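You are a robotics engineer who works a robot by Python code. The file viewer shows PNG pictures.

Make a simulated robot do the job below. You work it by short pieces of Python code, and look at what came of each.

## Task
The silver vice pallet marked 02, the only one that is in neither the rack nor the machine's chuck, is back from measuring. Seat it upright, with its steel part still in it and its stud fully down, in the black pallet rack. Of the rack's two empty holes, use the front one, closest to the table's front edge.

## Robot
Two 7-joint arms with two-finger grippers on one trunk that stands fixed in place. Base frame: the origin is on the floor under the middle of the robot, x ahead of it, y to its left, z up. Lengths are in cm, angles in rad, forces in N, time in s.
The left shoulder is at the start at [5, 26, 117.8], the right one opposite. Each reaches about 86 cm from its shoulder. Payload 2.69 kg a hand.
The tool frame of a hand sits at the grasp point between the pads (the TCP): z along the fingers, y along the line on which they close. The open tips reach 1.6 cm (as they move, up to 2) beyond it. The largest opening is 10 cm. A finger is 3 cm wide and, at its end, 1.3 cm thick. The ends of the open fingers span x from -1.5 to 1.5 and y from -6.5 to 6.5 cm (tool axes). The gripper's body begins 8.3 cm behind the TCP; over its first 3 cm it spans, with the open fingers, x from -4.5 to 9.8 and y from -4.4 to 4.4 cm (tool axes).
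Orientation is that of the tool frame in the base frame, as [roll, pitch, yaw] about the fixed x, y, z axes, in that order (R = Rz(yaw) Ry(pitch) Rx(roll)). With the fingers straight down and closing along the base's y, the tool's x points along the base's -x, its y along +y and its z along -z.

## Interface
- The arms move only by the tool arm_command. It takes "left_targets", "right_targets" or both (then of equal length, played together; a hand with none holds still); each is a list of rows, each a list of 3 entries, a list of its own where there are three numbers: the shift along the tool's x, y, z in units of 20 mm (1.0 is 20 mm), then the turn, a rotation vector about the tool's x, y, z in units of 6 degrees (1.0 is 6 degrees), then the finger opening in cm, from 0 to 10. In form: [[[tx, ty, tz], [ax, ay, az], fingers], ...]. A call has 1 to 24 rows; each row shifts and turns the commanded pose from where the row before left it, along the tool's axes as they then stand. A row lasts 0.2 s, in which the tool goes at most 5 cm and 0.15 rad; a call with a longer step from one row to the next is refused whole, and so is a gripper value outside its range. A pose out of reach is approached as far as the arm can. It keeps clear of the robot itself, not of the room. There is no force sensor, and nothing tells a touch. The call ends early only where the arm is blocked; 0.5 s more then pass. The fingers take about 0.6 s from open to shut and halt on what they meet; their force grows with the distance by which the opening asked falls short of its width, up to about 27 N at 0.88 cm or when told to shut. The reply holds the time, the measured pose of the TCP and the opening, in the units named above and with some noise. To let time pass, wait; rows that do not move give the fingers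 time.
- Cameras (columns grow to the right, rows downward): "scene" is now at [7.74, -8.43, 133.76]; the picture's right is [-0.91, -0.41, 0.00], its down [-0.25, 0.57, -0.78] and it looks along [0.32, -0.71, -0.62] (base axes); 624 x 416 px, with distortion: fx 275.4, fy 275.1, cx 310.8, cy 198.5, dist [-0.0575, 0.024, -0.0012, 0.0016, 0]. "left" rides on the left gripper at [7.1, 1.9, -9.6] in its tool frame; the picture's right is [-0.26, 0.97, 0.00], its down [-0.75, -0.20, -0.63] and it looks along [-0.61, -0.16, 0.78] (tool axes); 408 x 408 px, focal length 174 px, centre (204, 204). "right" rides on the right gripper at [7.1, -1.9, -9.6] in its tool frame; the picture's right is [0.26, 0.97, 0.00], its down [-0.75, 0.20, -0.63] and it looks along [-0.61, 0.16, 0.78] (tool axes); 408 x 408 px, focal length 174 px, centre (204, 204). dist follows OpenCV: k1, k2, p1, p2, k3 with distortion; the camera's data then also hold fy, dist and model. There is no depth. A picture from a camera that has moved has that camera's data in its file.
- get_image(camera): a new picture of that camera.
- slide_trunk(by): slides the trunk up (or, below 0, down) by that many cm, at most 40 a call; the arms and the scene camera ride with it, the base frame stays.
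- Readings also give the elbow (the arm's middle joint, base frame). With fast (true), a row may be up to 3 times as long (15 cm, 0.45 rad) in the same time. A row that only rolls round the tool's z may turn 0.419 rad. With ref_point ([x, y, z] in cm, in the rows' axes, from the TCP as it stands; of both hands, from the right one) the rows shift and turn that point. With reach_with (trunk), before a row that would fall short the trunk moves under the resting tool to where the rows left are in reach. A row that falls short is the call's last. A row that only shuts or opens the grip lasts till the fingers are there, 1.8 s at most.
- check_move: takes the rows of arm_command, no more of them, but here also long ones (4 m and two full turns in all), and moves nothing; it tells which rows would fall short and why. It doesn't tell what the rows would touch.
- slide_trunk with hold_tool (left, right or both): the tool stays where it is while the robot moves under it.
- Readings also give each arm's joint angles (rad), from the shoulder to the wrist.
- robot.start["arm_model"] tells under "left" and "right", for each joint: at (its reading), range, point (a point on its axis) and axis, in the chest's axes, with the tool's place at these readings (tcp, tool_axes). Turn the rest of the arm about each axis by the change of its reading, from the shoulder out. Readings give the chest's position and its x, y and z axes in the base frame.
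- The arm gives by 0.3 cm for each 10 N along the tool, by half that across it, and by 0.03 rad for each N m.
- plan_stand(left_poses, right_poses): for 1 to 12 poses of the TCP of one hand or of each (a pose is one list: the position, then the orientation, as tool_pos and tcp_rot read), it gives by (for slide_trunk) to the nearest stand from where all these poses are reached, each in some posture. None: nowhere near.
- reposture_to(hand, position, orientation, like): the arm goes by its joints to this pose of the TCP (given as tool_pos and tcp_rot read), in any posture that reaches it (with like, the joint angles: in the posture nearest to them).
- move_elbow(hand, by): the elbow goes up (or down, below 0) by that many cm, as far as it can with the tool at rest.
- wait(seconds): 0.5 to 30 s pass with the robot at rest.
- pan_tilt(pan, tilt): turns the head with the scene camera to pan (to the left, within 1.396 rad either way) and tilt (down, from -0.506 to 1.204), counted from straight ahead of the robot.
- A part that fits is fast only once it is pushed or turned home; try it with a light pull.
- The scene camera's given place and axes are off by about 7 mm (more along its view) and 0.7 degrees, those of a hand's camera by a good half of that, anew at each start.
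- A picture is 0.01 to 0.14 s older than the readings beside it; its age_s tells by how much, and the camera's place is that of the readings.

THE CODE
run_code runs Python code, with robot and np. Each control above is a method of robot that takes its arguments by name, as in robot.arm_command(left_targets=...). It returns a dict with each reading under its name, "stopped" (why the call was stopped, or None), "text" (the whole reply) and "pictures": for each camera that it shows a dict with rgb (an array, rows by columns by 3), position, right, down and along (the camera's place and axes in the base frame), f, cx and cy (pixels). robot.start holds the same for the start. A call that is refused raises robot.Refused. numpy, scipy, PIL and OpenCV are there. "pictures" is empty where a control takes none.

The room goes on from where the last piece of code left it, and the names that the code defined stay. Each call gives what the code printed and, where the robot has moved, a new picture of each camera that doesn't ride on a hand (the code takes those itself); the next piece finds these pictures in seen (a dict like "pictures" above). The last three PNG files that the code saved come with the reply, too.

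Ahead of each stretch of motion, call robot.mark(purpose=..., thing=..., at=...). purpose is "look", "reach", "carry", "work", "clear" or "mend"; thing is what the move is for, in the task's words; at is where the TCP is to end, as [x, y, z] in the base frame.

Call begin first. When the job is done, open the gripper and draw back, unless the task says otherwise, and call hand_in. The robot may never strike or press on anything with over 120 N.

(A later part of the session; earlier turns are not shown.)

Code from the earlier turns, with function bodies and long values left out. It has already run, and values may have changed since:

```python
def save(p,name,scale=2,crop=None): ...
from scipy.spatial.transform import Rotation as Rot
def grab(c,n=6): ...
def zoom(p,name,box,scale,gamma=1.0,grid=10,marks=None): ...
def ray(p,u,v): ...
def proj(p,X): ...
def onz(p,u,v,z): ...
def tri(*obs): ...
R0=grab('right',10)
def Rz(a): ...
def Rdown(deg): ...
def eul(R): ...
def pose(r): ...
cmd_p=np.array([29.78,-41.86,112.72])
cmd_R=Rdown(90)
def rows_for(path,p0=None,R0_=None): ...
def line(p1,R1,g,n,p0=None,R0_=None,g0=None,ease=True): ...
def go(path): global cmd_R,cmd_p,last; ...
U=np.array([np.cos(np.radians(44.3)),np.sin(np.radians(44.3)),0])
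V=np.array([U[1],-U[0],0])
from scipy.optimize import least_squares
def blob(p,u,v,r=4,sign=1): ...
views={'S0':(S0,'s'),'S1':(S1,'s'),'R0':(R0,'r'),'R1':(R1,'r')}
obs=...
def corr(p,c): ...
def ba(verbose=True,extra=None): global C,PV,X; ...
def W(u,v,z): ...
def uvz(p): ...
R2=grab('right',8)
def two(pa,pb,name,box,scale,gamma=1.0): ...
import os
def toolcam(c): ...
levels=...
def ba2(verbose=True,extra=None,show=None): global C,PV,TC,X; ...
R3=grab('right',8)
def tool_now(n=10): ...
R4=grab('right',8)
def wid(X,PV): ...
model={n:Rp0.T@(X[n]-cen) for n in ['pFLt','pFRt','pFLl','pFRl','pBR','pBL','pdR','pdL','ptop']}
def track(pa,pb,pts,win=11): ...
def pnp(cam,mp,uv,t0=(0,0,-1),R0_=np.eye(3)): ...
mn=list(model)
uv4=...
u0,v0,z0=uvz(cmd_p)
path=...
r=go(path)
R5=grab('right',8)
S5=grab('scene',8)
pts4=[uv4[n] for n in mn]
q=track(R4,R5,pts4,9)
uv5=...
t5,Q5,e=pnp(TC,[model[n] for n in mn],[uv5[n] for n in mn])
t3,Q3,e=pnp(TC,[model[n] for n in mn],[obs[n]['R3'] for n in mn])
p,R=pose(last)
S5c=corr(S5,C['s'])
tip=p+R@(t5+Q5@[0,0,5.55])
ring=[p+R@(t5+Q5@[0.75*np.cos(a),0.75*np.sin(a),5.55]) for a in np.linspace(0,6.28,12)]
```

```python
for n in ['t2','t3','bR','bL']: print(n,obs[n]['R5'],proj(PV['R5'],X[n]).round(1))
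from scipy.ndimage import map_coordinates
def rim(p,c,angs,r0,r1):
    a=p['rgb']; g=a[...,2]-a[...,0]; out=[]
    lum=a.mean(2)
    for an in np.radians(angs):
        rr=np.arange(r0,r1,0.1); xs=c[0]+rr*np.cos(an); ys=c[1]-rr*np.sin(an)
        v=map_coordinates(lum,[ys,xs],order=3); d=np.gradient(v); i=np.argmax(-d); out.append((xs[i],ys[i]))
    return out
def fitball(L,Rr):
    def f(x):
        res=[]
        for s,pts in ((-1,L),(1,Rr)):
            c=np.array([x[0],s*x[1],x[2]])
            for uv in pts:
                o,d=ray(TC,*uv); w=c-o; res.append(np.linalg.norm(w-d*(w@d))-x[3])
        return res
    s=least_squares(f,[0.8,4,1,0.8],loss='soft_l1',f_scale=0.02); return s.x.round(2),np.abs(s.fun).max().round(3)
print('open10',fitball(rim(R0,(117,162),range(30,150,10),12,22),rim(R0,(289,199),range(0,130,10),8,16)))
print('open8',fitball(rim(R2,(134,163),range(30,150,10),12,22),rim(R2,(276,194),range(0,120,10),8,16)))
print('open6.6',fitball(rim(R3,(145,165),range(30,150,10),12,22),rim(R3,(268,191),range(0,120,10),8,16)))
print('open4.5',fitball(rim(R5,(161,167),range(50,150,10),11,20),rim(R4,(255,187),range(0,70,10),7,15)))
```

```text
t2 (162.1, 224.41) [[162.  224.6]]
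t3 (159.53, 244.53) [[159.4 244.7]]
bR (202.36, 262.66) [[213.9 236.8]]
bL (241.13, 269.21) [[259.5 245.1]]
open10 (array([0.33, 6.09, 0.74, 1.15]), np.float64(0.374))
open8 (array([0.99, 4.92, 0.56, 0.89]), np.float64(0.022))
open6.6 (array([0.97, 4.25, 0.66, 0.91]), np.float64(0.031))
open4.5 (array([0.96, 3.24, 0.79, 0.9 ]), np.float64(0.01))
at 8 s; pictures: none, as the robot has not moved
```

```python
del obs['bR']['R5'],obs['bL']['R5']
ba2(extra=wid,show=['rscrew','hole1','hole2','n1dL','n3dL'])
t5,Q5,e=pnp(TC,[model[n] for n in mn],[uv5[n] for n in mn]);print(t5.round(2),np.degrees(Rot.from_matrix(Q5).as_rotvec()).round(2))
Rt=Rdown(45.0)@Q5.T
def tcp_for(top,t=None,R=None): return top-(Rt if R is None else R)@(t5 if t is None else t)
hov=tcp_for(W(-17.6,66.85,103.9)); print(uvz(hov),eul(Rt))
P0=cmd_p.copy(); P1=W(0.5,63.8,105.5); P2=W(-15.5,66.3,105.8); P3=hov
rv=Rot.from_matrix(cmd_R.T@Rt).as_rotvec(); n=11; path=[]
for i in range(1,n+1):
    s=i/n; s=0.7*s+0.3*(0.5-0.5*np.cos(np.pi*s))
    path.append(((1-s)**3*P0+3*(1-s)**2*s*P1+3*(1-s)*s*s*P2+s**3*P3,cmd_R@Rot.from_rotvec(rv*s).as_matrix(),3.5))
print([uvz(p[0]).tolist() for p in path])
chk=robot.check_move(right_targets=rows_for(path+[(hov-[0,0,10.2],Rt,3.5)]))['text']; print(chk)
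if 'every row' in chk:
    r=go(path)
    R6=grab('right',8);S6=grab('scene',8)
    print(uvz(pose(r)[0]))
    save(R6,'r.png',2.5)
    zoom(R6,'r2.png',(140,100,280,275),6,0.7)
    zoom(S6,'s.png',(245,120,345,215),10,0.7)
```

```text
C {'s': array([ 0.2347, -0.3304,  1.1624,  0.0013,  0.0053,  0.0057]), 'r': array([-0.1572,  0.1276,  0.058 , -0.01  ,  0.0061, -0.005 ])} sd [0.0422 0.2161 0.2471 0.0026 0.0032 0.0029] pads [ 1.03  4.2  -2.44  3.54 -2.36  3.13 -2.37  2.52 -2.41] cost 31.93153777579702
rscrew [-13.76  63.9   90.58] sd [0.09 0.07 0.32] {'S0': [-0.3, 1.1], 'R0': [-0.0, 0.0], 'R1': [-0.4, 0.3], 'R2': [0.0, 0.0], 'R5': [0.0, -0.2]}
hole1 [-17.58  66.88  90.26] sd [0.09 0.12 0.34] {'R0': [0.2, 0.2], 'R1': [0.1, 0.0], 'R5': [-0.4, 0.1]}
hole2 [-17.55  73.29  90.26] sd [0.1  0.15 0.34] {'R0': [-0.4, -0.2], 'R1': [0.3, -0.2], 'R5': [0.2, -0.1]}
n1dL [-7.76 66.67 93.88] sd [0.09 0.11 0.32] {'R1': [-0.5, 0.0], 'R2': [-0.5, -0.1], 'R3': [0.4, 0.1], 'R5': [0.2, -0.2]}
n3dL [-23.26  66.85  93.88] sd [0.1  0.12 0.32] {'R0': [0.1, -0.1], 'R1': [-0.0, 0.1]}
[-0.07  0.16 -1.18] [ 4.71  0.38 -0.28]
[-17.67  66.79 102.71] [3.05934321 0.00636532 2.35112981]
[[1.48, 63.53, 102.99], [0.42, 63.72, 103.6], [-1.25, 64.01, 104.15], [-3.5, 64.39, 104.57], [-6.17, 64.83, 104.82], [-9.0, 65.3, 104.87], [-11.72, 65.75, 104.71], [-14.05, 66.14, 104.37], [-15.83, 66.44, 103.88], [-17.02, 66.66, 103.31], [-17.67, 66.79, 102.71]]
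every row is in reach
stopped None t 11.0 pos [ 34.13 -60.13 102.58] err [ 0.13  0.01 -0.13] roterr [-0.0002  0.005  -0.0001] open 4.51 q [1.011, 1.787, -0.956, 1.73, -1.395, 1.557, -2.368] elbow [1.02, -58.86, 121.19] chest [0.0, -0.05, 117.65]
[-17.57  66.87 102.58]
at 11 s; pictures: scene, r.png, r2.png, s.png
```

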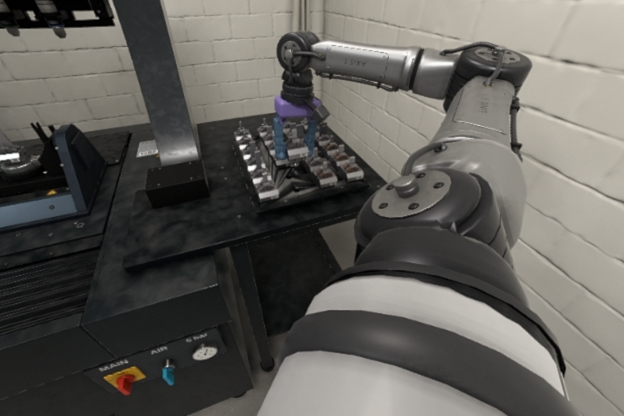

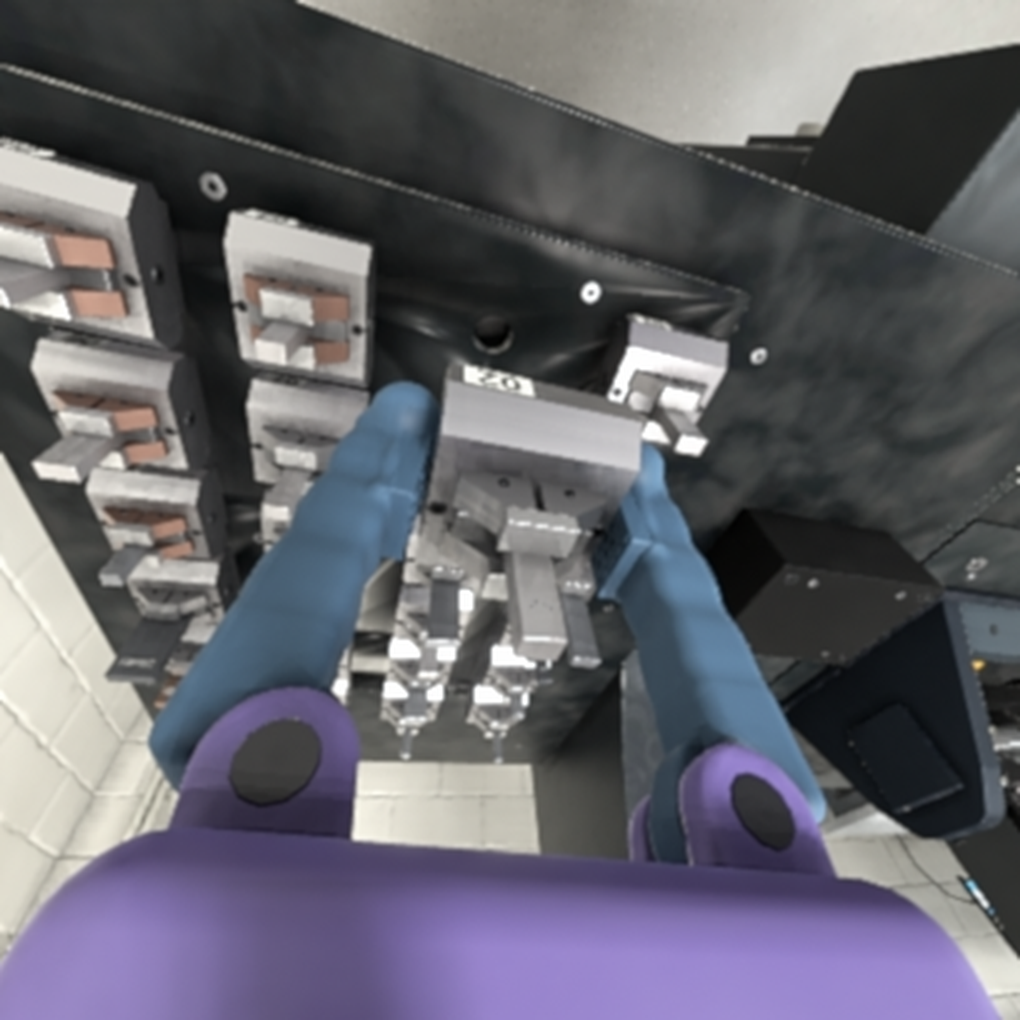

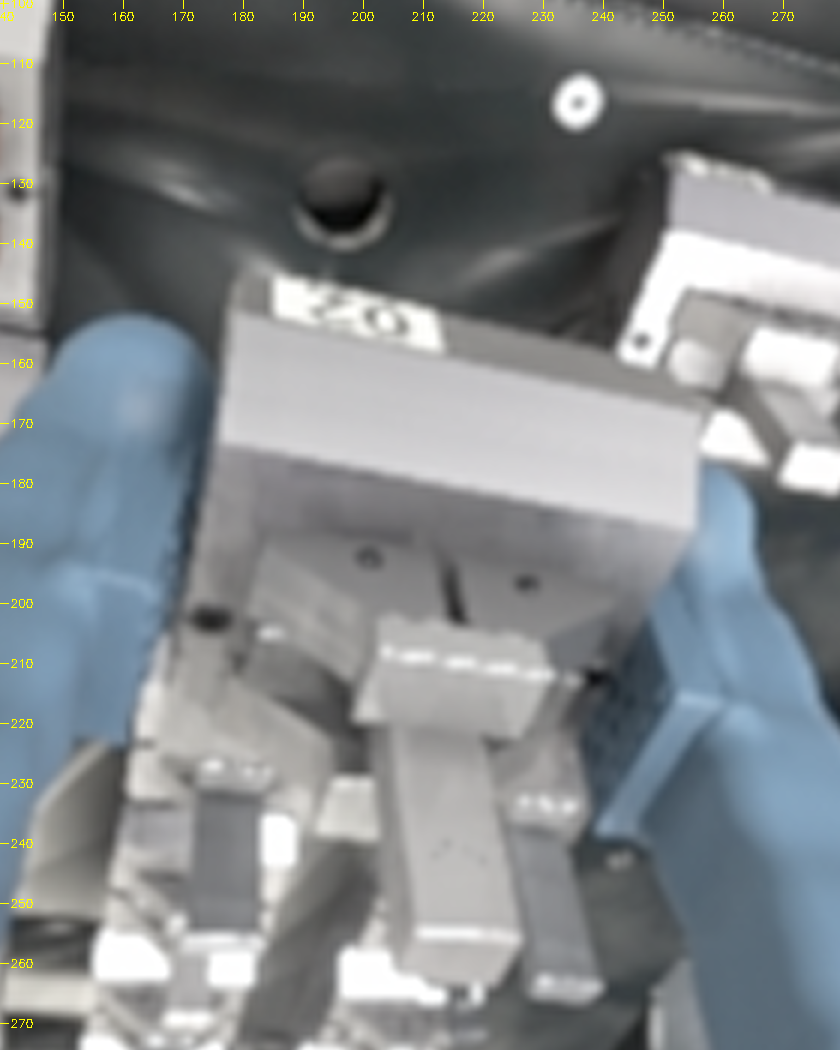

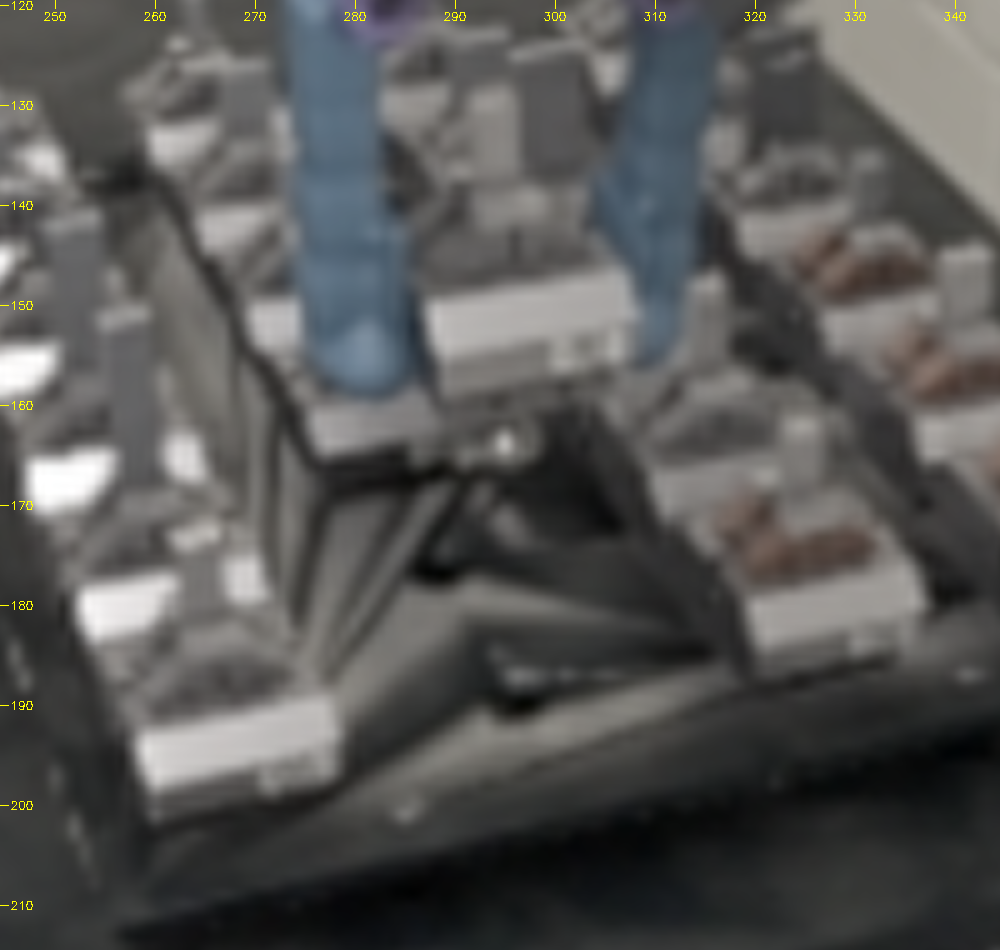

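```python
views['R6']=(R6,'r')
obs['rscrew']['R6']=(235.7,116.5);obs['tscrew']['R6']=blob(R6,303,141.7,5);obs['hole1']['R6']=(196.5,132.3)
obs['n3dL']['R6']=blob(R6,142.3,131.6,2,-1)
obs['rscrew2']={'R0':(25.5,8),'R6':blob(R6,85,74,8),'S0':(341.5,188)}
obs['n1dR']={'R5':(67,142.7),'R6':(246.5,156.3)}; levels[5].append('n1dR')
obs['bR']['R6']=blob(R6,325,232.8,3);obs['bL']['R6']=blob(R6,360,237.7,3)
ba2(extra=wid,show=['tscrew','rscrew','rscrew2','hole1','hole2','n1dL','n1dR','n3dL','bR','bL','pdL','pdR'])
q=track(R5,R6,[(201,192.4),(227.2,196.6),(174.6,202.5),(200,152),(215,198)],9); print(q)
t5,Q5,e=pnp(TC,[model[n] for n in mn],[uv5[n] for n in mn]);print(t5.round(2),np.degrees(Rot.from_matrix(Q5).as_rotvec()).round(2))
def cam2tool(pv):
    Bw=np.stack([pv['right'],pv['down'],pv['along']],1); Bt=np.stack([TC['right'],TC['down'],TC['along']],1)
    R=Bw@Bt.T; return pv['position']-R@TC['position'],R
p,R=cam2tool(PV['R6']); print('tool from camera',uvz(p),'read',uvz(pose(last)[0]))
ax=R@Q5[:,2]; tip=p+R@(t5+Q5@[0,0,5.55]); print('top',uvz(p+R@t5),'tip',uvz(tip),'axis',np.degrees([ax@U,ax@V]).round(2),'heading',np.degrees(np.arctan2(*(R@Q5[:,1])[1::-1])))
H=X['hole1']
rings=np.vstack([[H+[rr*np.cos(a),rr*np.sin(a),dz] for a in np.linspace(0,6.28,17)] for rr,dz in ((0.85,0),(1.05,0.2))])
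zoom(R6,'r.png',(180,115,215,150),26,0.5,grid=5,marks=proj(PV['R6'],rings))
zoom(R6,'r2.png',(180,115,215,150),26,0.5,grid=5)
zoom(R5,'r3.png',(15,100,50,135),26,0.5,grid=5,marks=proj(PV['R5'],rings))
```

```text
C {'s': array([-1.0050e-01, -1.7990e-01,  1.0798e+00,  5.0000e-04,  1.1600e-02,
        1.7000e-03]), 'r': array([-0.0993, -0.0162,  0.4206, -0.0077,  0.0017, -0.002 ])} sd [0.0334 0.2323 0.3165 0.0026 0.0026 0.0019] pads [ 1.01  4.14 -2.15  3.49 -2.07  3.09 -2.08  2.48 -2.12] cost 43.854609327835654
tscrew [-2.16 65.1  87.61] sd [0.09 0.07 0.38] {'S0': [-0.0, -0.2], 'S1': [0.0, -0.1], 'R0': [0.0, 0.1], 'R1': [-0.0, -0.0], 'R2': [0.0, -0.1], 'R4': [0.1, 0.0], 'R5': [-0.2, -0.2], 'R6': [0.0, 0.1]}
rscrew [-13.84  63.94  90.12] sd [0.09 0.07 0.38] {'S0': [-0.4, 1.6], 'R0': [-0.1, -0.0], 'R1': [-0.5, 0.2], 'R2': [0.0, 0.1], 'R5': [-0.0, -0.1], 'R6': [0.1, -0.0]}
bR [ 7.09 76.56 93.83] sd [0.12 0.09 0.39] {'S0': [0.0, -0.2], 'R0': [0.0, 0.4], 'R1': [0.1, -0.0], 'R2': [0.1, 0.1], 'R3': [-0.1, -0.0], 'R4': [-0.1, -0.1], 'R6': [0.1, -0.1]}
bL [14.87 76.47 93.84] sd [0.14 0.1  0.39] {'S0': [-0.0, -0.1], 'R0': [0.4, 0.1], 'R1': [0.1, -0.1], 'R2': [-0.1, 0.2], 'R6': [-0.2, -0.2]}
hole1 [-17.72  66.92  89.75] sd [0.09 0.1  0.39] {'R0': [0.2, -0.0], 'R1': [-0.0, -0.2], 'R5': [-0.3, 0.0], 'R6': [0.2, 0.4]}
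hole2 [-17.71  73.38  89.76] sd [0.1  0.14 0.39] {'R0': [-0.5, -0.3], 'R1': [0.2, -0.2], 'R5': [0.3, -0.1]}
pdR [ 1.62 63.3  93.2 ] sd [0.1  0.08 0.38] {'R1': [0.0, 0.0], 'R2': [0.2, -0.0], 'R0': [-0.1, 0.4], 'R3': [-0.2, -0.1]}
pdL [ 5.86 63.27 93.2 ] sd [0.12 0.07 0.38] {'R2': [0.2, 0.3], 'R3': [-0.2, -0.2]}
n1dL [-7.82 66.76 93.43] sd [0.09 0.1  0.38] {'R1': [-0.6, 0.0], 'R2': [-0.6, -0.1], 'R3': [0.6, 0.0], 'R5': [0.1, -0.2]}
n3dL [-23.41  66.92  93.42] sd [0.1  0.1  0.38] {'R0': [-0.3, -0.0], 'R1': [0.0, 0.3], 'R6': [0.2, -0.4]}
rscrew2 [-29.33  64.05  90.2 ] sd [0.11 0.14 0.43] {'R0': [0.1, -0.5], 'R6': [0.2, 0.1], 'S0': [-0.0, -0.4]}
n1dR [-12.04  66.92  93.42] sd [0.09 0.09 0.38] {'R5': [-0.1, 0.1], 'R6': [0.1, -0.0]}
[[201.02467 192.45564]
 [227.26572 196.70135]
 [174.90715 202.49359]
 [199.91025 152.0745 ]
 [214.90892 197.38171]]
[-0.16  0.2  -0.79] [4.83 0.5  0.01]
tool from camera [-17.72  66.85 102.53] read [-17.57  66.87 102.58]
top [-17.58  67.   103.33] tip [-17.61  66.98  97.78] axis [-0.31 -0.23] heading 44.69703989960994
at 11 s; pictures: r.png, r2.png, r3.png
```

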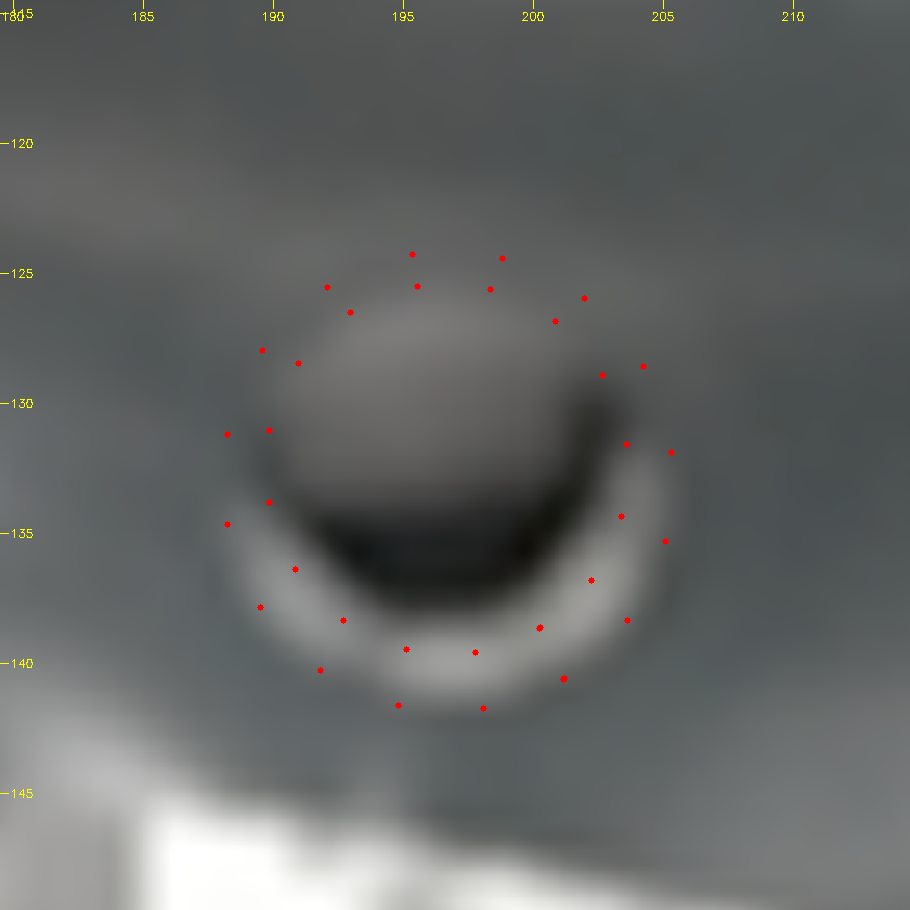

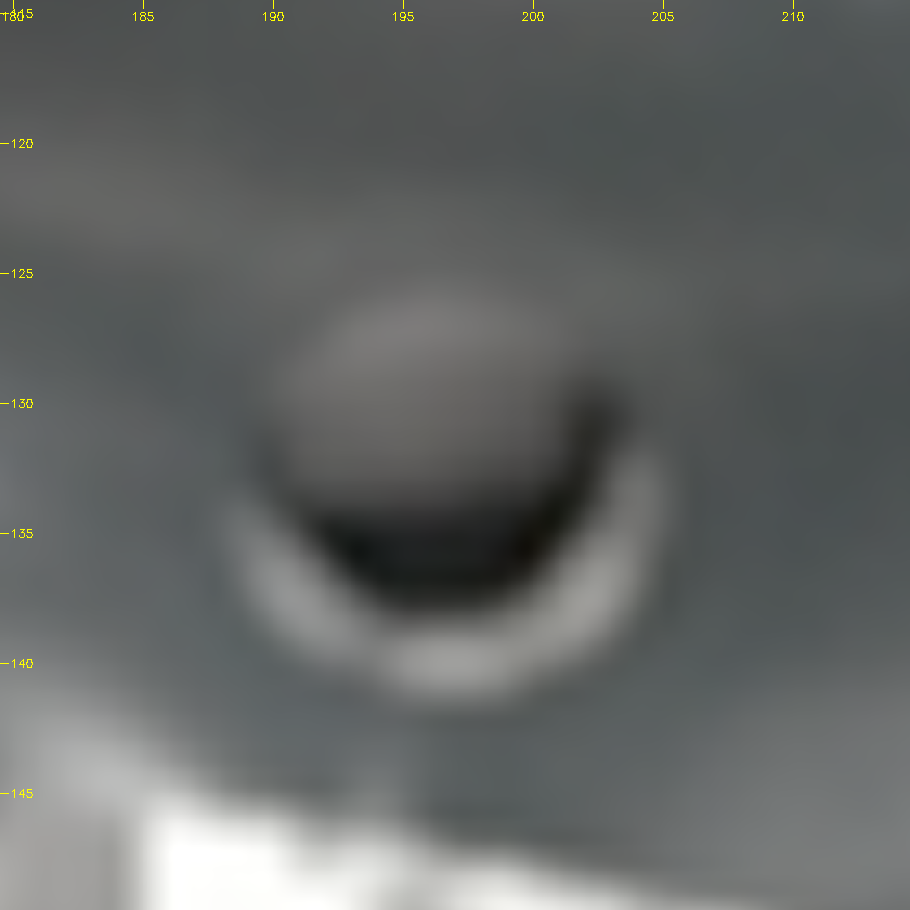

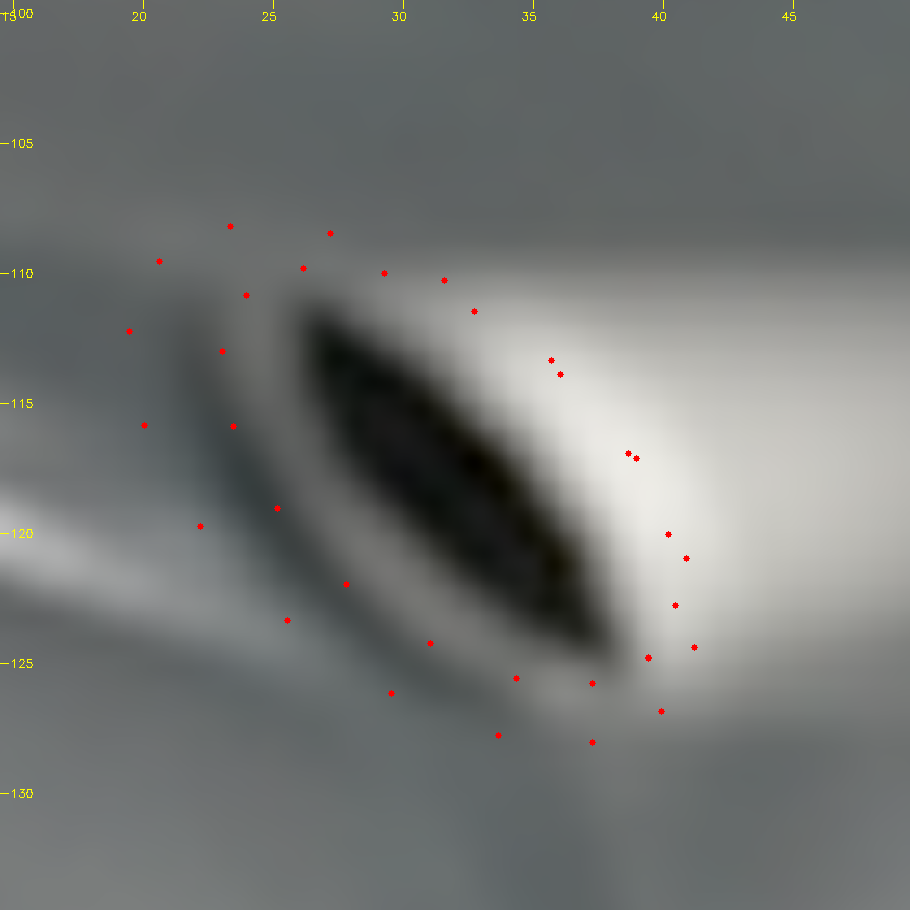

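```python
r=go(line(cmd_p-0.11*U-0.09*V+[0,0,-7.2],cmd_R,3.5,7))
R7=grab('right',10);S7=grab('scene',8)
print(uvz(pose(r)[0]))
save(R7,'r.png',2.5)
zoom(S7,'s.png',(255,135,335,205),13,0.7)
for n in ['rscrew','rscrew2','tscrew','n1dR','n1dL','n3dL','bR','bL']: print(n,proj(corr(R7,C['r']),X[n]).round(1))
```

```text
stopped None t 12.8 pos [ 33.84 -60.23  95.52] err [-0.02 -0.08  0.01] roterr [-0.0002  0.005  -0.0001] open 4.51 q [0.93, 1.792, -1.105, 1.752, -1.414, 1.332, -2.381] elbow [1.38, -58.44, 121.45] chest [-0.01, -0.05, 117.65]
[-17.85  66.74  95.52]
rscrew [[256.9 142.7]]
rscrew2 [[43.4 88.3]]
tscrew [[336.  167.8]]
n1dR [[271.8 197.2]]
n1dL [[314.2 203.7]]
n3dL [[127.7 169.9]]
bR [[356.4 273.6]]
bL [[396.  276.7]]
at 13 s; pictures: scene, r.png, s.png
```

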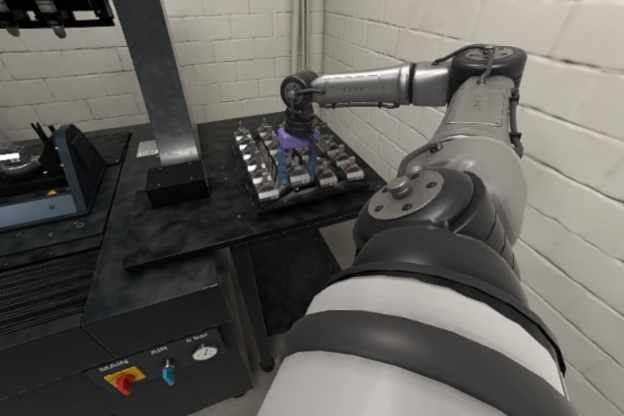

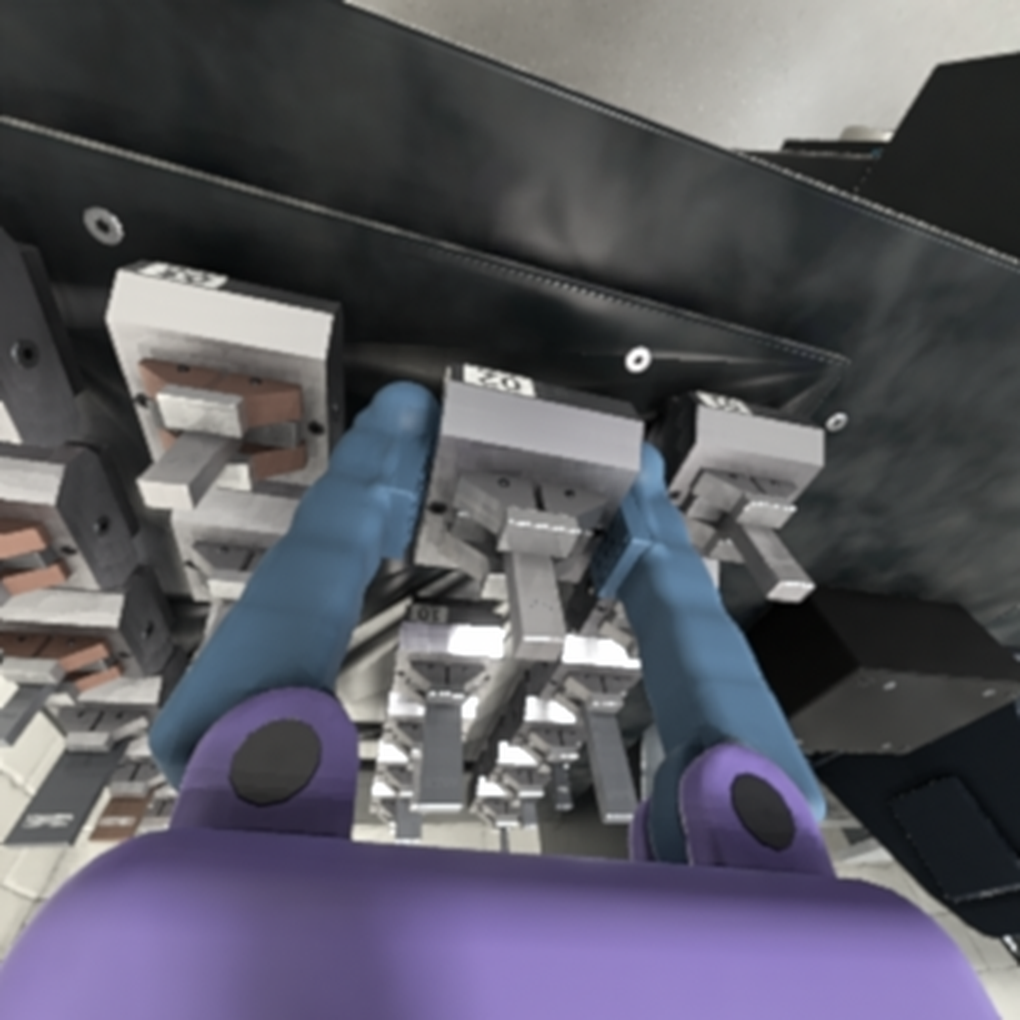

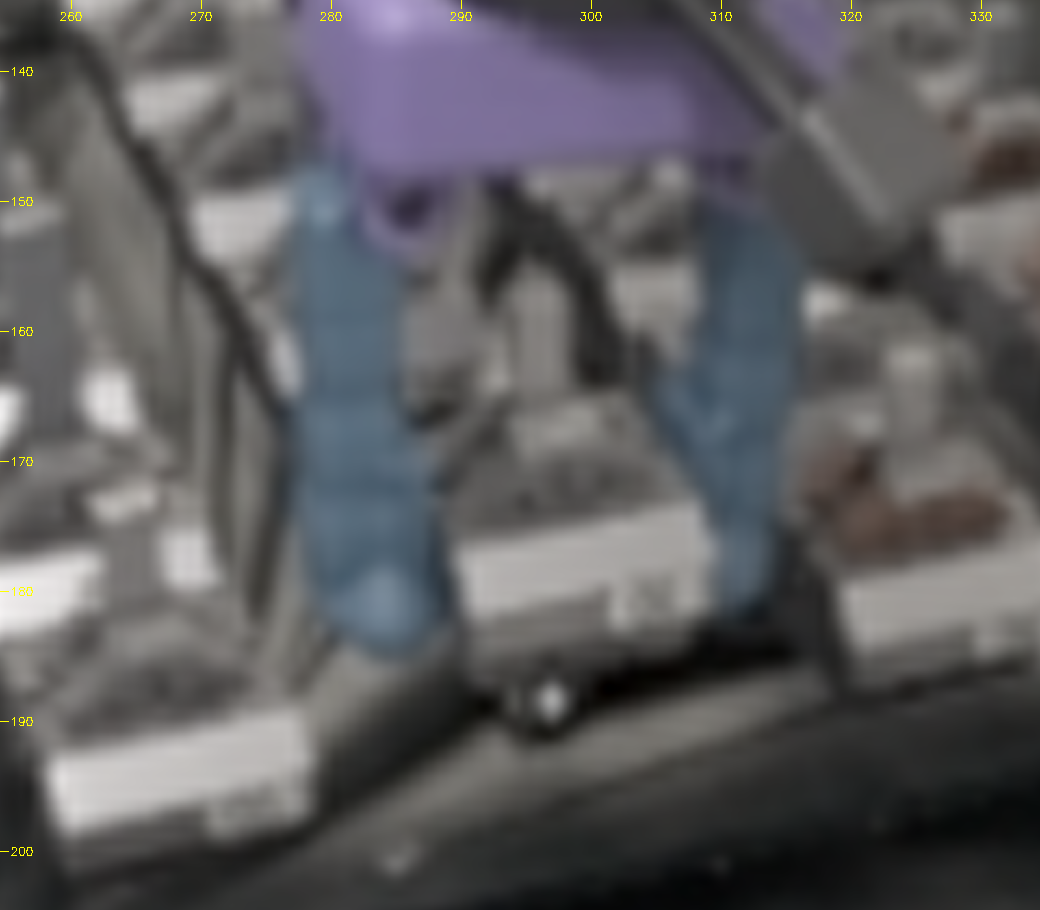

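```python
views['R7']=(R7,'r')
obs['rscrew']['R7']=blob(R7,254.6,143.5,7);obs['rscrew2']['R7']=blob(R7,41,90,10);obs['tscrew']['R7']=blob(R7,334,168,6)
obs['n3dL']['R7']=blob(R7,126,170.5,4,-1);obs['n1dR']['R7']=blob(R7,269.7,198,2,-1)
obs['bR']['R7']=blob(R7,355,273.7,4);obs['bL']['R7']=blob(R7,395,276.7,4)
obs['n3dR']={'R6':blob(R6,95.7,121,3,-1),'R7':blob(R7,56.5,159.5,3,-1)}; levels[5].append('n3dR'); X['n3dR']=W(-27.6,66.9,93.4)
print({n:obs[n]['R7'] for n in obs if 'R7' in obs[n]})
ba2(extra=wid,show=['tscrew','rscrew','rscrew2','hole1','n1dL','n1dR','n3dL','n3dR','bR','bL'])
print(track(R5,R7,[(201,192.4),(227.2,196.6),(174.6,202.5),(200,152)],9))
t5,Q5,e=pnp(TC,[model[n] for n in mn],[uv5[n] for n in mn]);print(t5.round(2),np.degrees(Rot.from_matrix(Q5).as_rotvec()).round(2))
def report(v):
    p,R=cam2tool(PV[v]); ax=R@Q5[:,2]; tip=p+R@(t5+Q5@[0,0,5.55])
    print(v,'tool',uvz(p),'top',uvz(p+R@t5),'tip',uvz(tip),'axis',np.degrees([ax@U,ax@V]).round(2),'heading',np.degrees(np.arctan2(*(R@Q5[:,1])[1::-1])).round(1))
report('R6');report('R7')
print('between neighbours',uvz(np.mean([X[n] for n in ['n1dL','n1dR','n3dL','n3dR']],0)))
```

```text
{'tscrew': (332.38, 169.32), 'rscrew': (254.8, 143.26), 'bR': (355.58, 273.71), 'bL': (395.09, 276.61), 'n3dL': (125.5, 170.86), 'rscrew2': (41.67, 89.42), 'n1dR': (269.33, 197.63), 'n3dR': (55.62, 159.93)}
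C {'s': array([ 1.2000e-02, -1.3360e-01,  1.0003e+00,  1.0000e-04,  1.1100e-02,
       -0.0000e+00]), 'r': array([-0.1168, -0.0921,  0.4235, -0.0069,  0.0032, -0.0034])} sd [0.0277 0.2328 0.3001 0.0024 0.002  0.0017] pads [ 1.02  4.17 -2.03  3.52 -1.95  3.11 -1.96  2.5  -2.  ] cost 56.39057635420417
tscrew [-2.19 65.12 87.42] sd [0.08 0.07 0.36] {'S0': [0.0, -0.1], 'S1': [0.0, -0.0], 'R0': [-0.1, 0.1], 'R1': [-0.1, 0.0], 'R2': [0.0, 0.0], 'R4': [0.1, 0.1], 'R5': [-0.3, -0.0], 'R6': [-0.4, 0.3], 'R7': [1.3, -1.0]}
rscrew [-13.92  63.94  89.99] sd [0.08 0.06 0.35] {'S0': [-0.3, 1.7], 'R0': [-0.0, -0.1], 'R1': [-0.6, 0.1], 'R2': [0.1, 0.0], 'R5': [0.0, -0.1], 'R6': [-0.0, 0.0], 'R7': [0.1, 0.1]}
bR [ 7.1  76.5  93.75] sd [0.11 0.08 0.36] {'S0': [0.0, -0.3], 'R0': [0.1, 0.4], 'R1': [0.1, -0.1], 'R2': [0.1, 0.1], 'R3': [-0.1, 0.0], 'R4': [-0.2, -0.1], 'R6': [0.4, -0.0], 'R7': [-0.2, 0.0]}
bL [14.89 76.4  93.75] sd [0.13 0.08 0.37] {'S0': [-0.0, -0.1], 'R0': [0.5, 0.1], 'R1': [0.1, -0.2], 'R2': [-0.1, 0.1], 'R6': [-0.0, -0.2], 'R7': [-0.1, 0.1]}
hole1 [-17.79  66.94  89.63] sd [0.09 0.09 0.36] {'R0': [0.2, -0.0], 'R1': [-0.0, -0.2], 'R5': [-0.3, 0.0], 'R6': [0.2, 0.5]}
n1dL [-7.88 66.78 93.29] sd [0.09 0.09 0.36] {'R1': [-0.7, 0.0], 'R2': [-0.6, -0.0], 'R3': [0.8, -0.0], 'R5': [0.0, -0.1]}
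n3dL [-23.52  66.97  93.29] sd [0.09 0.09 0.36] {'R0': [-0.4, -0.1], 'R1': [0.0, 0.4], 'R6': [-0.0, -0.1], 'R7': [0.3, -0.2]}
rscrew2 [-29.41  64.06  90.16] sd [0.09 0.12 0.4 ] {'R0': [0.1, -0.4], 'R6': [0.1, 0.1], 'S0': [-0.0, -0.5], 'R7': [0.1, -0.0]}
n1dR [-12.11  66.94  93.28] sd [0.09 0.07 0.36] {'R5': [-0.1, 0.1], 'R6': [-0.2, 0.1], 'R7': [0.2, -0.0]}
n3dR [-27.8   67.18  93.28] sd [0.09 0.11 0.36] {'R6': [0.8, -0.1], 'R7': [-0.4, 0.2]}
[[201.04424 192.74057]
 [227.23132 196.97159]
 [174.84604 202.46732]
 [199.94122 152.25314]]
[-0.1   0.18 -0.73] [ 4.83  0.54 -0.1 ]
R6 tool [-17.78  66.9  102.51] top [-17.66  67.   103.25] tip [-17.69  66.97  97.7 ] axis [-0.32 -0.23] heading 44.8
R7 tool [-18.01  66.67  95.33] top [-17.89  66.77  96.08] tip [-17.93  66.74  90.53] axis [-0.35 -0.3 ] heading 44.9
between neighbours [-17.83  66.97  93.29]
at 13 s; pictures: none, as the robot has not moved
```

```python
b=cmd_p+0.12*U+0.15*V
r=go([(b+[0,0,-0.15],cmd_R,3.5),(b+[0,0,-0.45],cmd_R,3.5),(b+[0,0,-0.9],cmd_R,3.5),(b+[0,0,-1.4],cmd_R,3.5)])
def locate(pic,names=('rscrew','rscrew2','n3dL','n3dR','bR','bL')):
    pv=corr(pic,C['r']); par={'rscrew':(7,1),'rscrew2':(11,1),'n3dL':(4,-1),'n3dR':(4,-1),'bR':(4,1),'bL':(4,1),'n1dR':(2,-1)}
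    uv=[blob(pic,*proj(pv,X[n])[0],*par[n]) for n in names]
    f=lambda x:np.r_[((proj(corr(pv,x),[X[n] for n in names])-uv)/0.3).ravel(),x[:3]/0.15,x[3:]/0.003]
    s=least_squares(f,np.zeros(6),loss='soft_l1'); print('locate res',(s.fun[:-6]*0.3).round(1)); return corr(pv,s.x)
R8=grab('right',10);S8=grab('scene',8)
print(uvz(pose(r)[0]))
PV['R8']=locate(R8); report('R8')
fp=[(201,192.4),(227.2,196.6),(174.6,202.5),(200,152),(218,255)]
print((track(R7,R8,fp,9)-fp).round(2))
save(R8,'r.png',2.5)
zoom(S8,'s.png',(255,135,335,205),13,0.7)
```

```text
stopped None t 14.1 pos [ 34.01 -60.21  93.93] err [-0.04 -0.04 -0.18] roterr [-0.0002  0.005  -0.0001] open 4.51 q [0.913, 1.775, -1.126, 1.738, -1.424, 1.295, -2.381] elbow [1.58, -58.99, 121.28] chest [0.0, -0.05, 117.65]
[-17.71  66.84  93.93]
Traceback (most recent call last):
  File "code27", line 11, in <module>
    PV['R8']=locate(R8); report('R8')
             ~~~~~~^^^^
  File "code27", line 6, in locate
    uv=[blob(pic,*proj(pv,X[n])[0],*par[n]) for n in names]
        ~~~~^^^^^^^^^^^^^^^^^^^^^^^^^^^^^^^
  File "code9", line 8, in blob
    yy,xx=np.mgrid[y0-r:y0+r+1,x0-r:x0+r+1]; u,v=(w*xx).sum()/w.sum(),(w*yy).sum()/w.sum()
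                                                  ~^~~
ValueError: operands could not be broadcast together with shapes (9,7) (9,9)
at 14 s; pictures: scene
```

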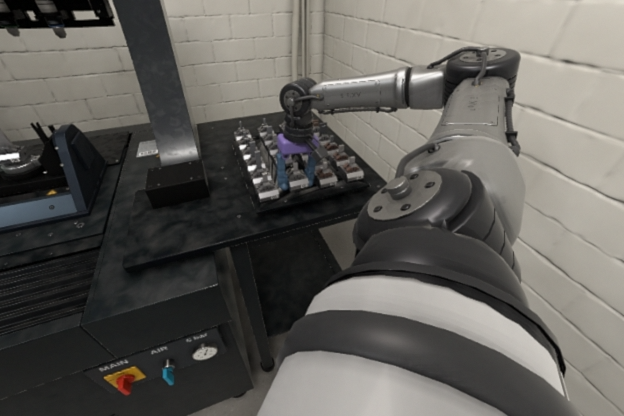

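```python
PV['R8']=locate(R8,('rscrew','rscrew2','n3dL','n3dR','bR')); report('R8')
fp=[(201,192.4),(227.2,196.6),(174.6,202.5),(200,152),(218,255)]
print((track(R7,R8,fp,9)-fp).round(2))
save(R8,'r.png',2.5)
zoom(S8,'s.png',(255,135,335,205),13,0.7)
```

```text
locate res [-0.2  0.  -0.3 -0.1 -0.  -0.5  6.1  1.3  0.1  0.1]
R8 tool [-17.83  66.93  93.83] top [-17.71  67.03  94.57] tip [-17.74  66.98  89.02] axis [-0.31 -0.44] heading 44.9
[[ 0.03 -0.12]
 [-0.06 -0.12]
 [ 0.01 -0.02]
 [ 0.   -0.01]
 [ 0.12  0.09]]
at 14 s; pictures: r.png, s.png
```

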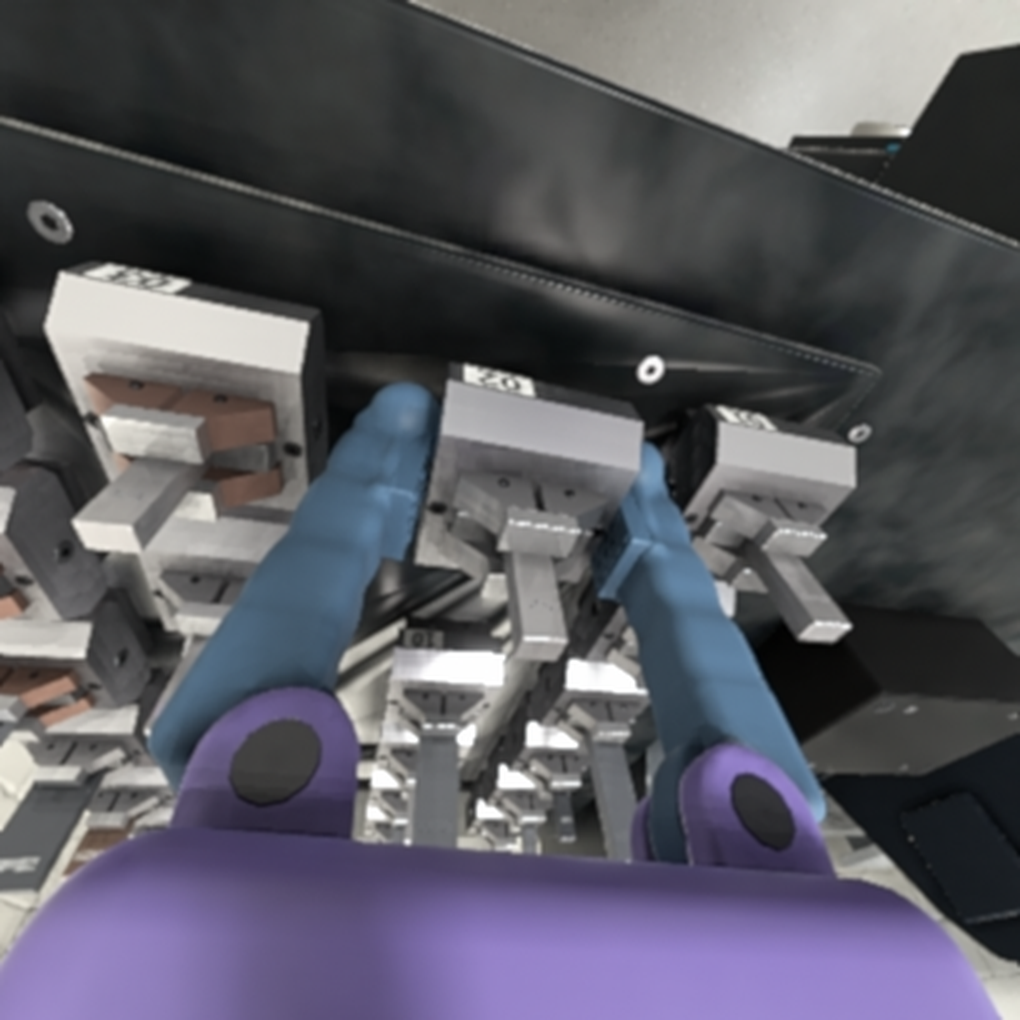

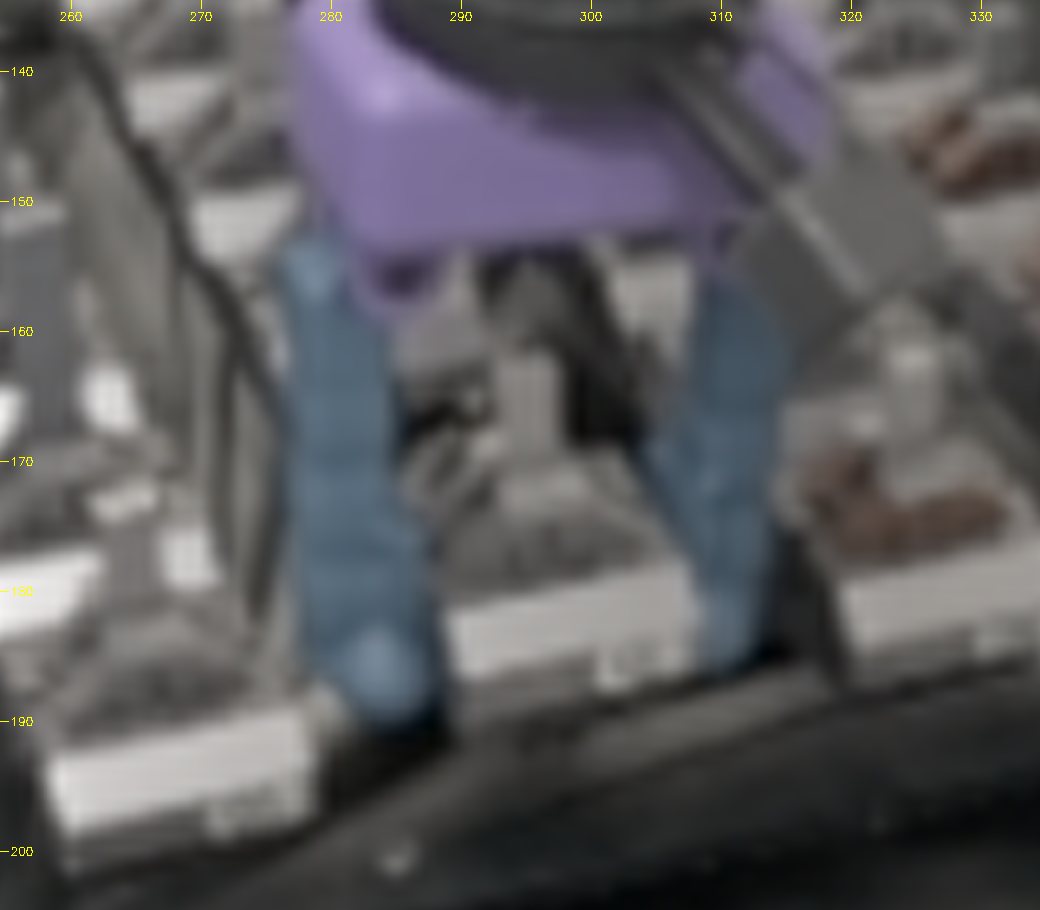

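```python
b=cmd_p-0.03*U-0.05*V
r=go([(b+[0,0,-0.45],cmd_R,3.5),(b+[0,0,-0.9],cmd_R,3.5),(b+[0,0,-1.25],cmd_R,3.5),(b+[0,0,-1.55],cmd_R,3.5)])
R9=grab('right',10);S9=grab('scene',8)
print(uvz(pose(r)[0]),uvz(cmd_p))
print((track(R8,R9,fp,9)-fp).round(2))
save(R9,'r.png',2.5)
zoom(S9,'s.png',(250,140,340,210),12,0.7)
try:
    PV['R9']=locate(R9,('rscrew','n3dL','bR')); report('R9')
except Exception as e: print(e)
```

```text
stopped None t 15.4 pos [ 33.97 -60.13  92.59] err [-0.03  0.03  0.03] roterr [-0.0059  0.0007  0.0008] open 4.51 q [0.895, 1.773, -1.148, 1.74, -1.433, 1.25, -2.381] elbow [1.77, -58.81, 121.09] chest [-0.03, -0.01, 117.66]
[-17.68  66.76  92.59] [-17.69  66.8   92.56]
[[-0.07  0.44]
 [-0.03  0.15]
 [-0.03  0.04]
 [ 0.02  0.25]
 [-1.33 -0.03]]
locate res [-0.   0.3 -0.  -0.1  0.1 -0.1]
R9 tool [-17.92  66.85  92.56] top [-17.8   66.94  93.3 ] tip [-17.84  66.95  87.75] axis [-0.36  0.14] heading 44.9
at 15 s; pictures: scene, r.png, s.png
```

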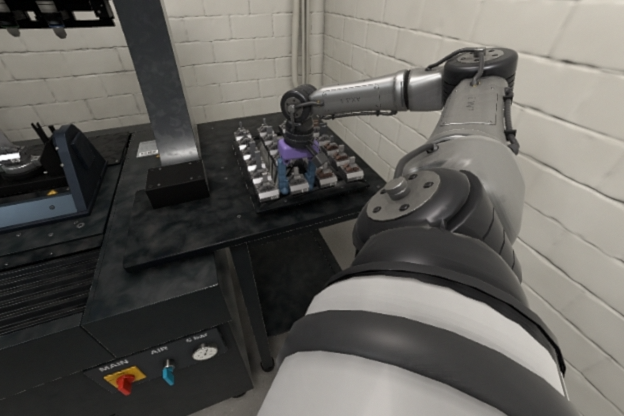

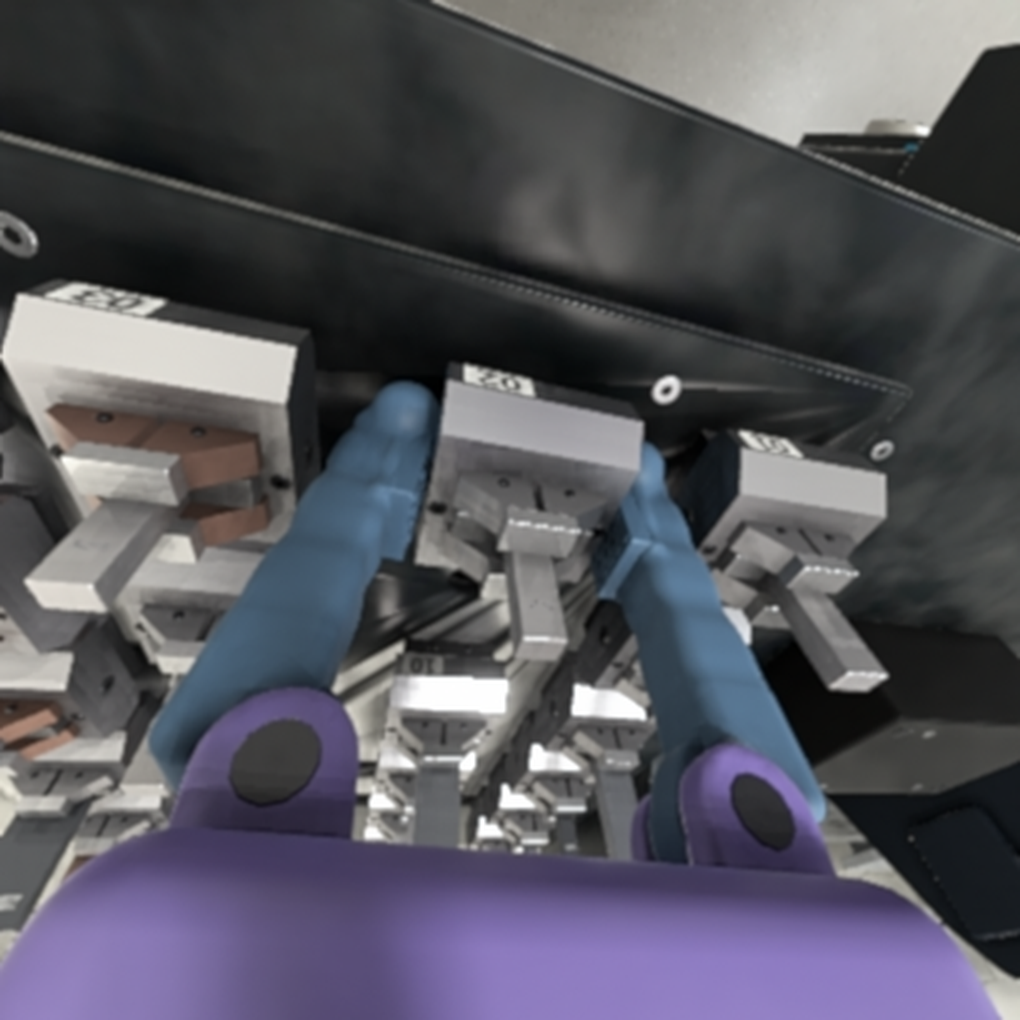

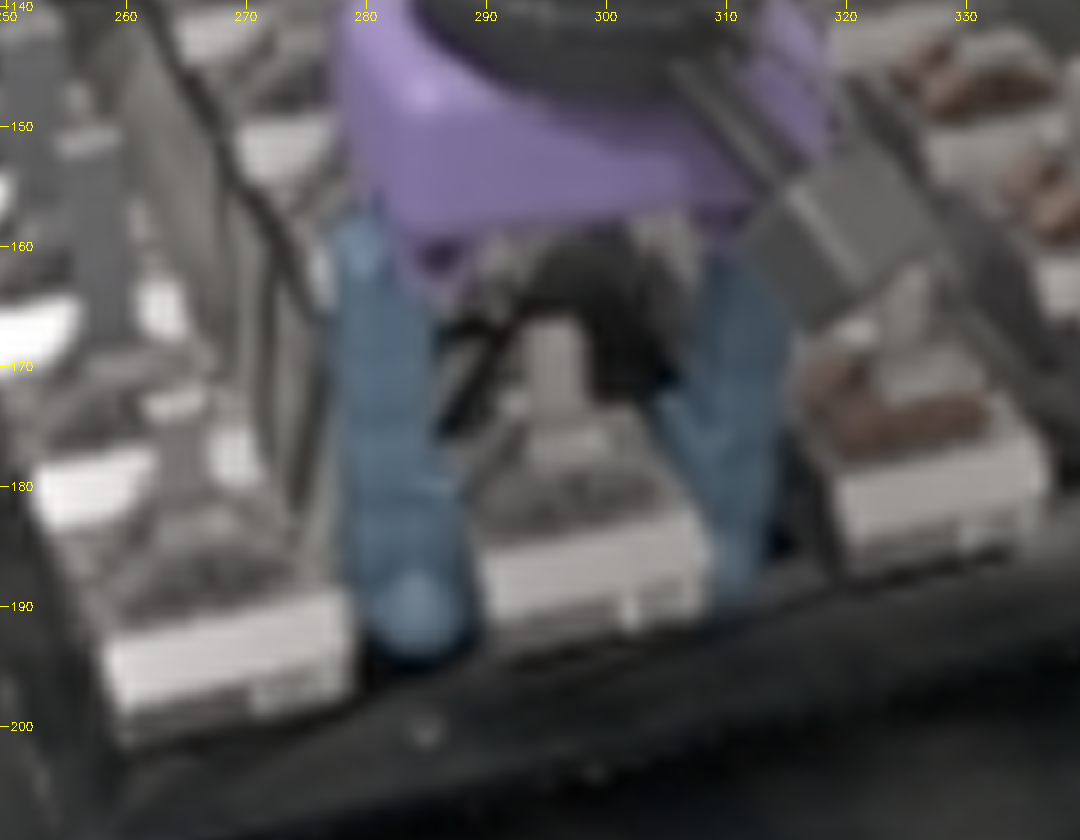

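```python
end=cmd_p+[0,0,13]-1.5*V
robot.mark(purpose="clear",thing="silver vice pallet 02",at=[float(x) for x in end])
b=cmd_p.copy()
path=[(b,cmd_R,5.8),(b+[0,0,0.6],cmd_R,5.8),(b+[0,0,1.9],cmd_R,5.8),(b+[0,0,3.8],cmd_R,5.8),(b+[0,0,6.4],cmd_R,5.8),(b+[0,0,9.2]-0.4*V,cmd_R,6.4),(b+[0,0,11.6]-1.0*V,cmd_R,7.4),(end,cmd_R,8.0)]
r=go(path)
R10=grab('right',10);S10=grab('scene',10)
save(R10,'r.png',2.5)
zoom(R10,'r2.png',(90,90,300,210),5,0.9)
zoom(S10,'s.png',(235,105,385,225),8,0.6)
```

```text
stopped None t 18.3 pos [ 32.9  -59.3  105.52] err [-0.05 -0.21 -0.04] roterr [-0.0002 -0.0007 -0.0001] open 7.97 q [0.983, 1.834, -0.869, 1.772, -1.349, 1.604, -2.349] elbow [-0.21, -58.43, 122.41] chest [-0.03, -0.01, 117.65]
at 18 s; pictures: scene, r.png, r2.png, s.png
```

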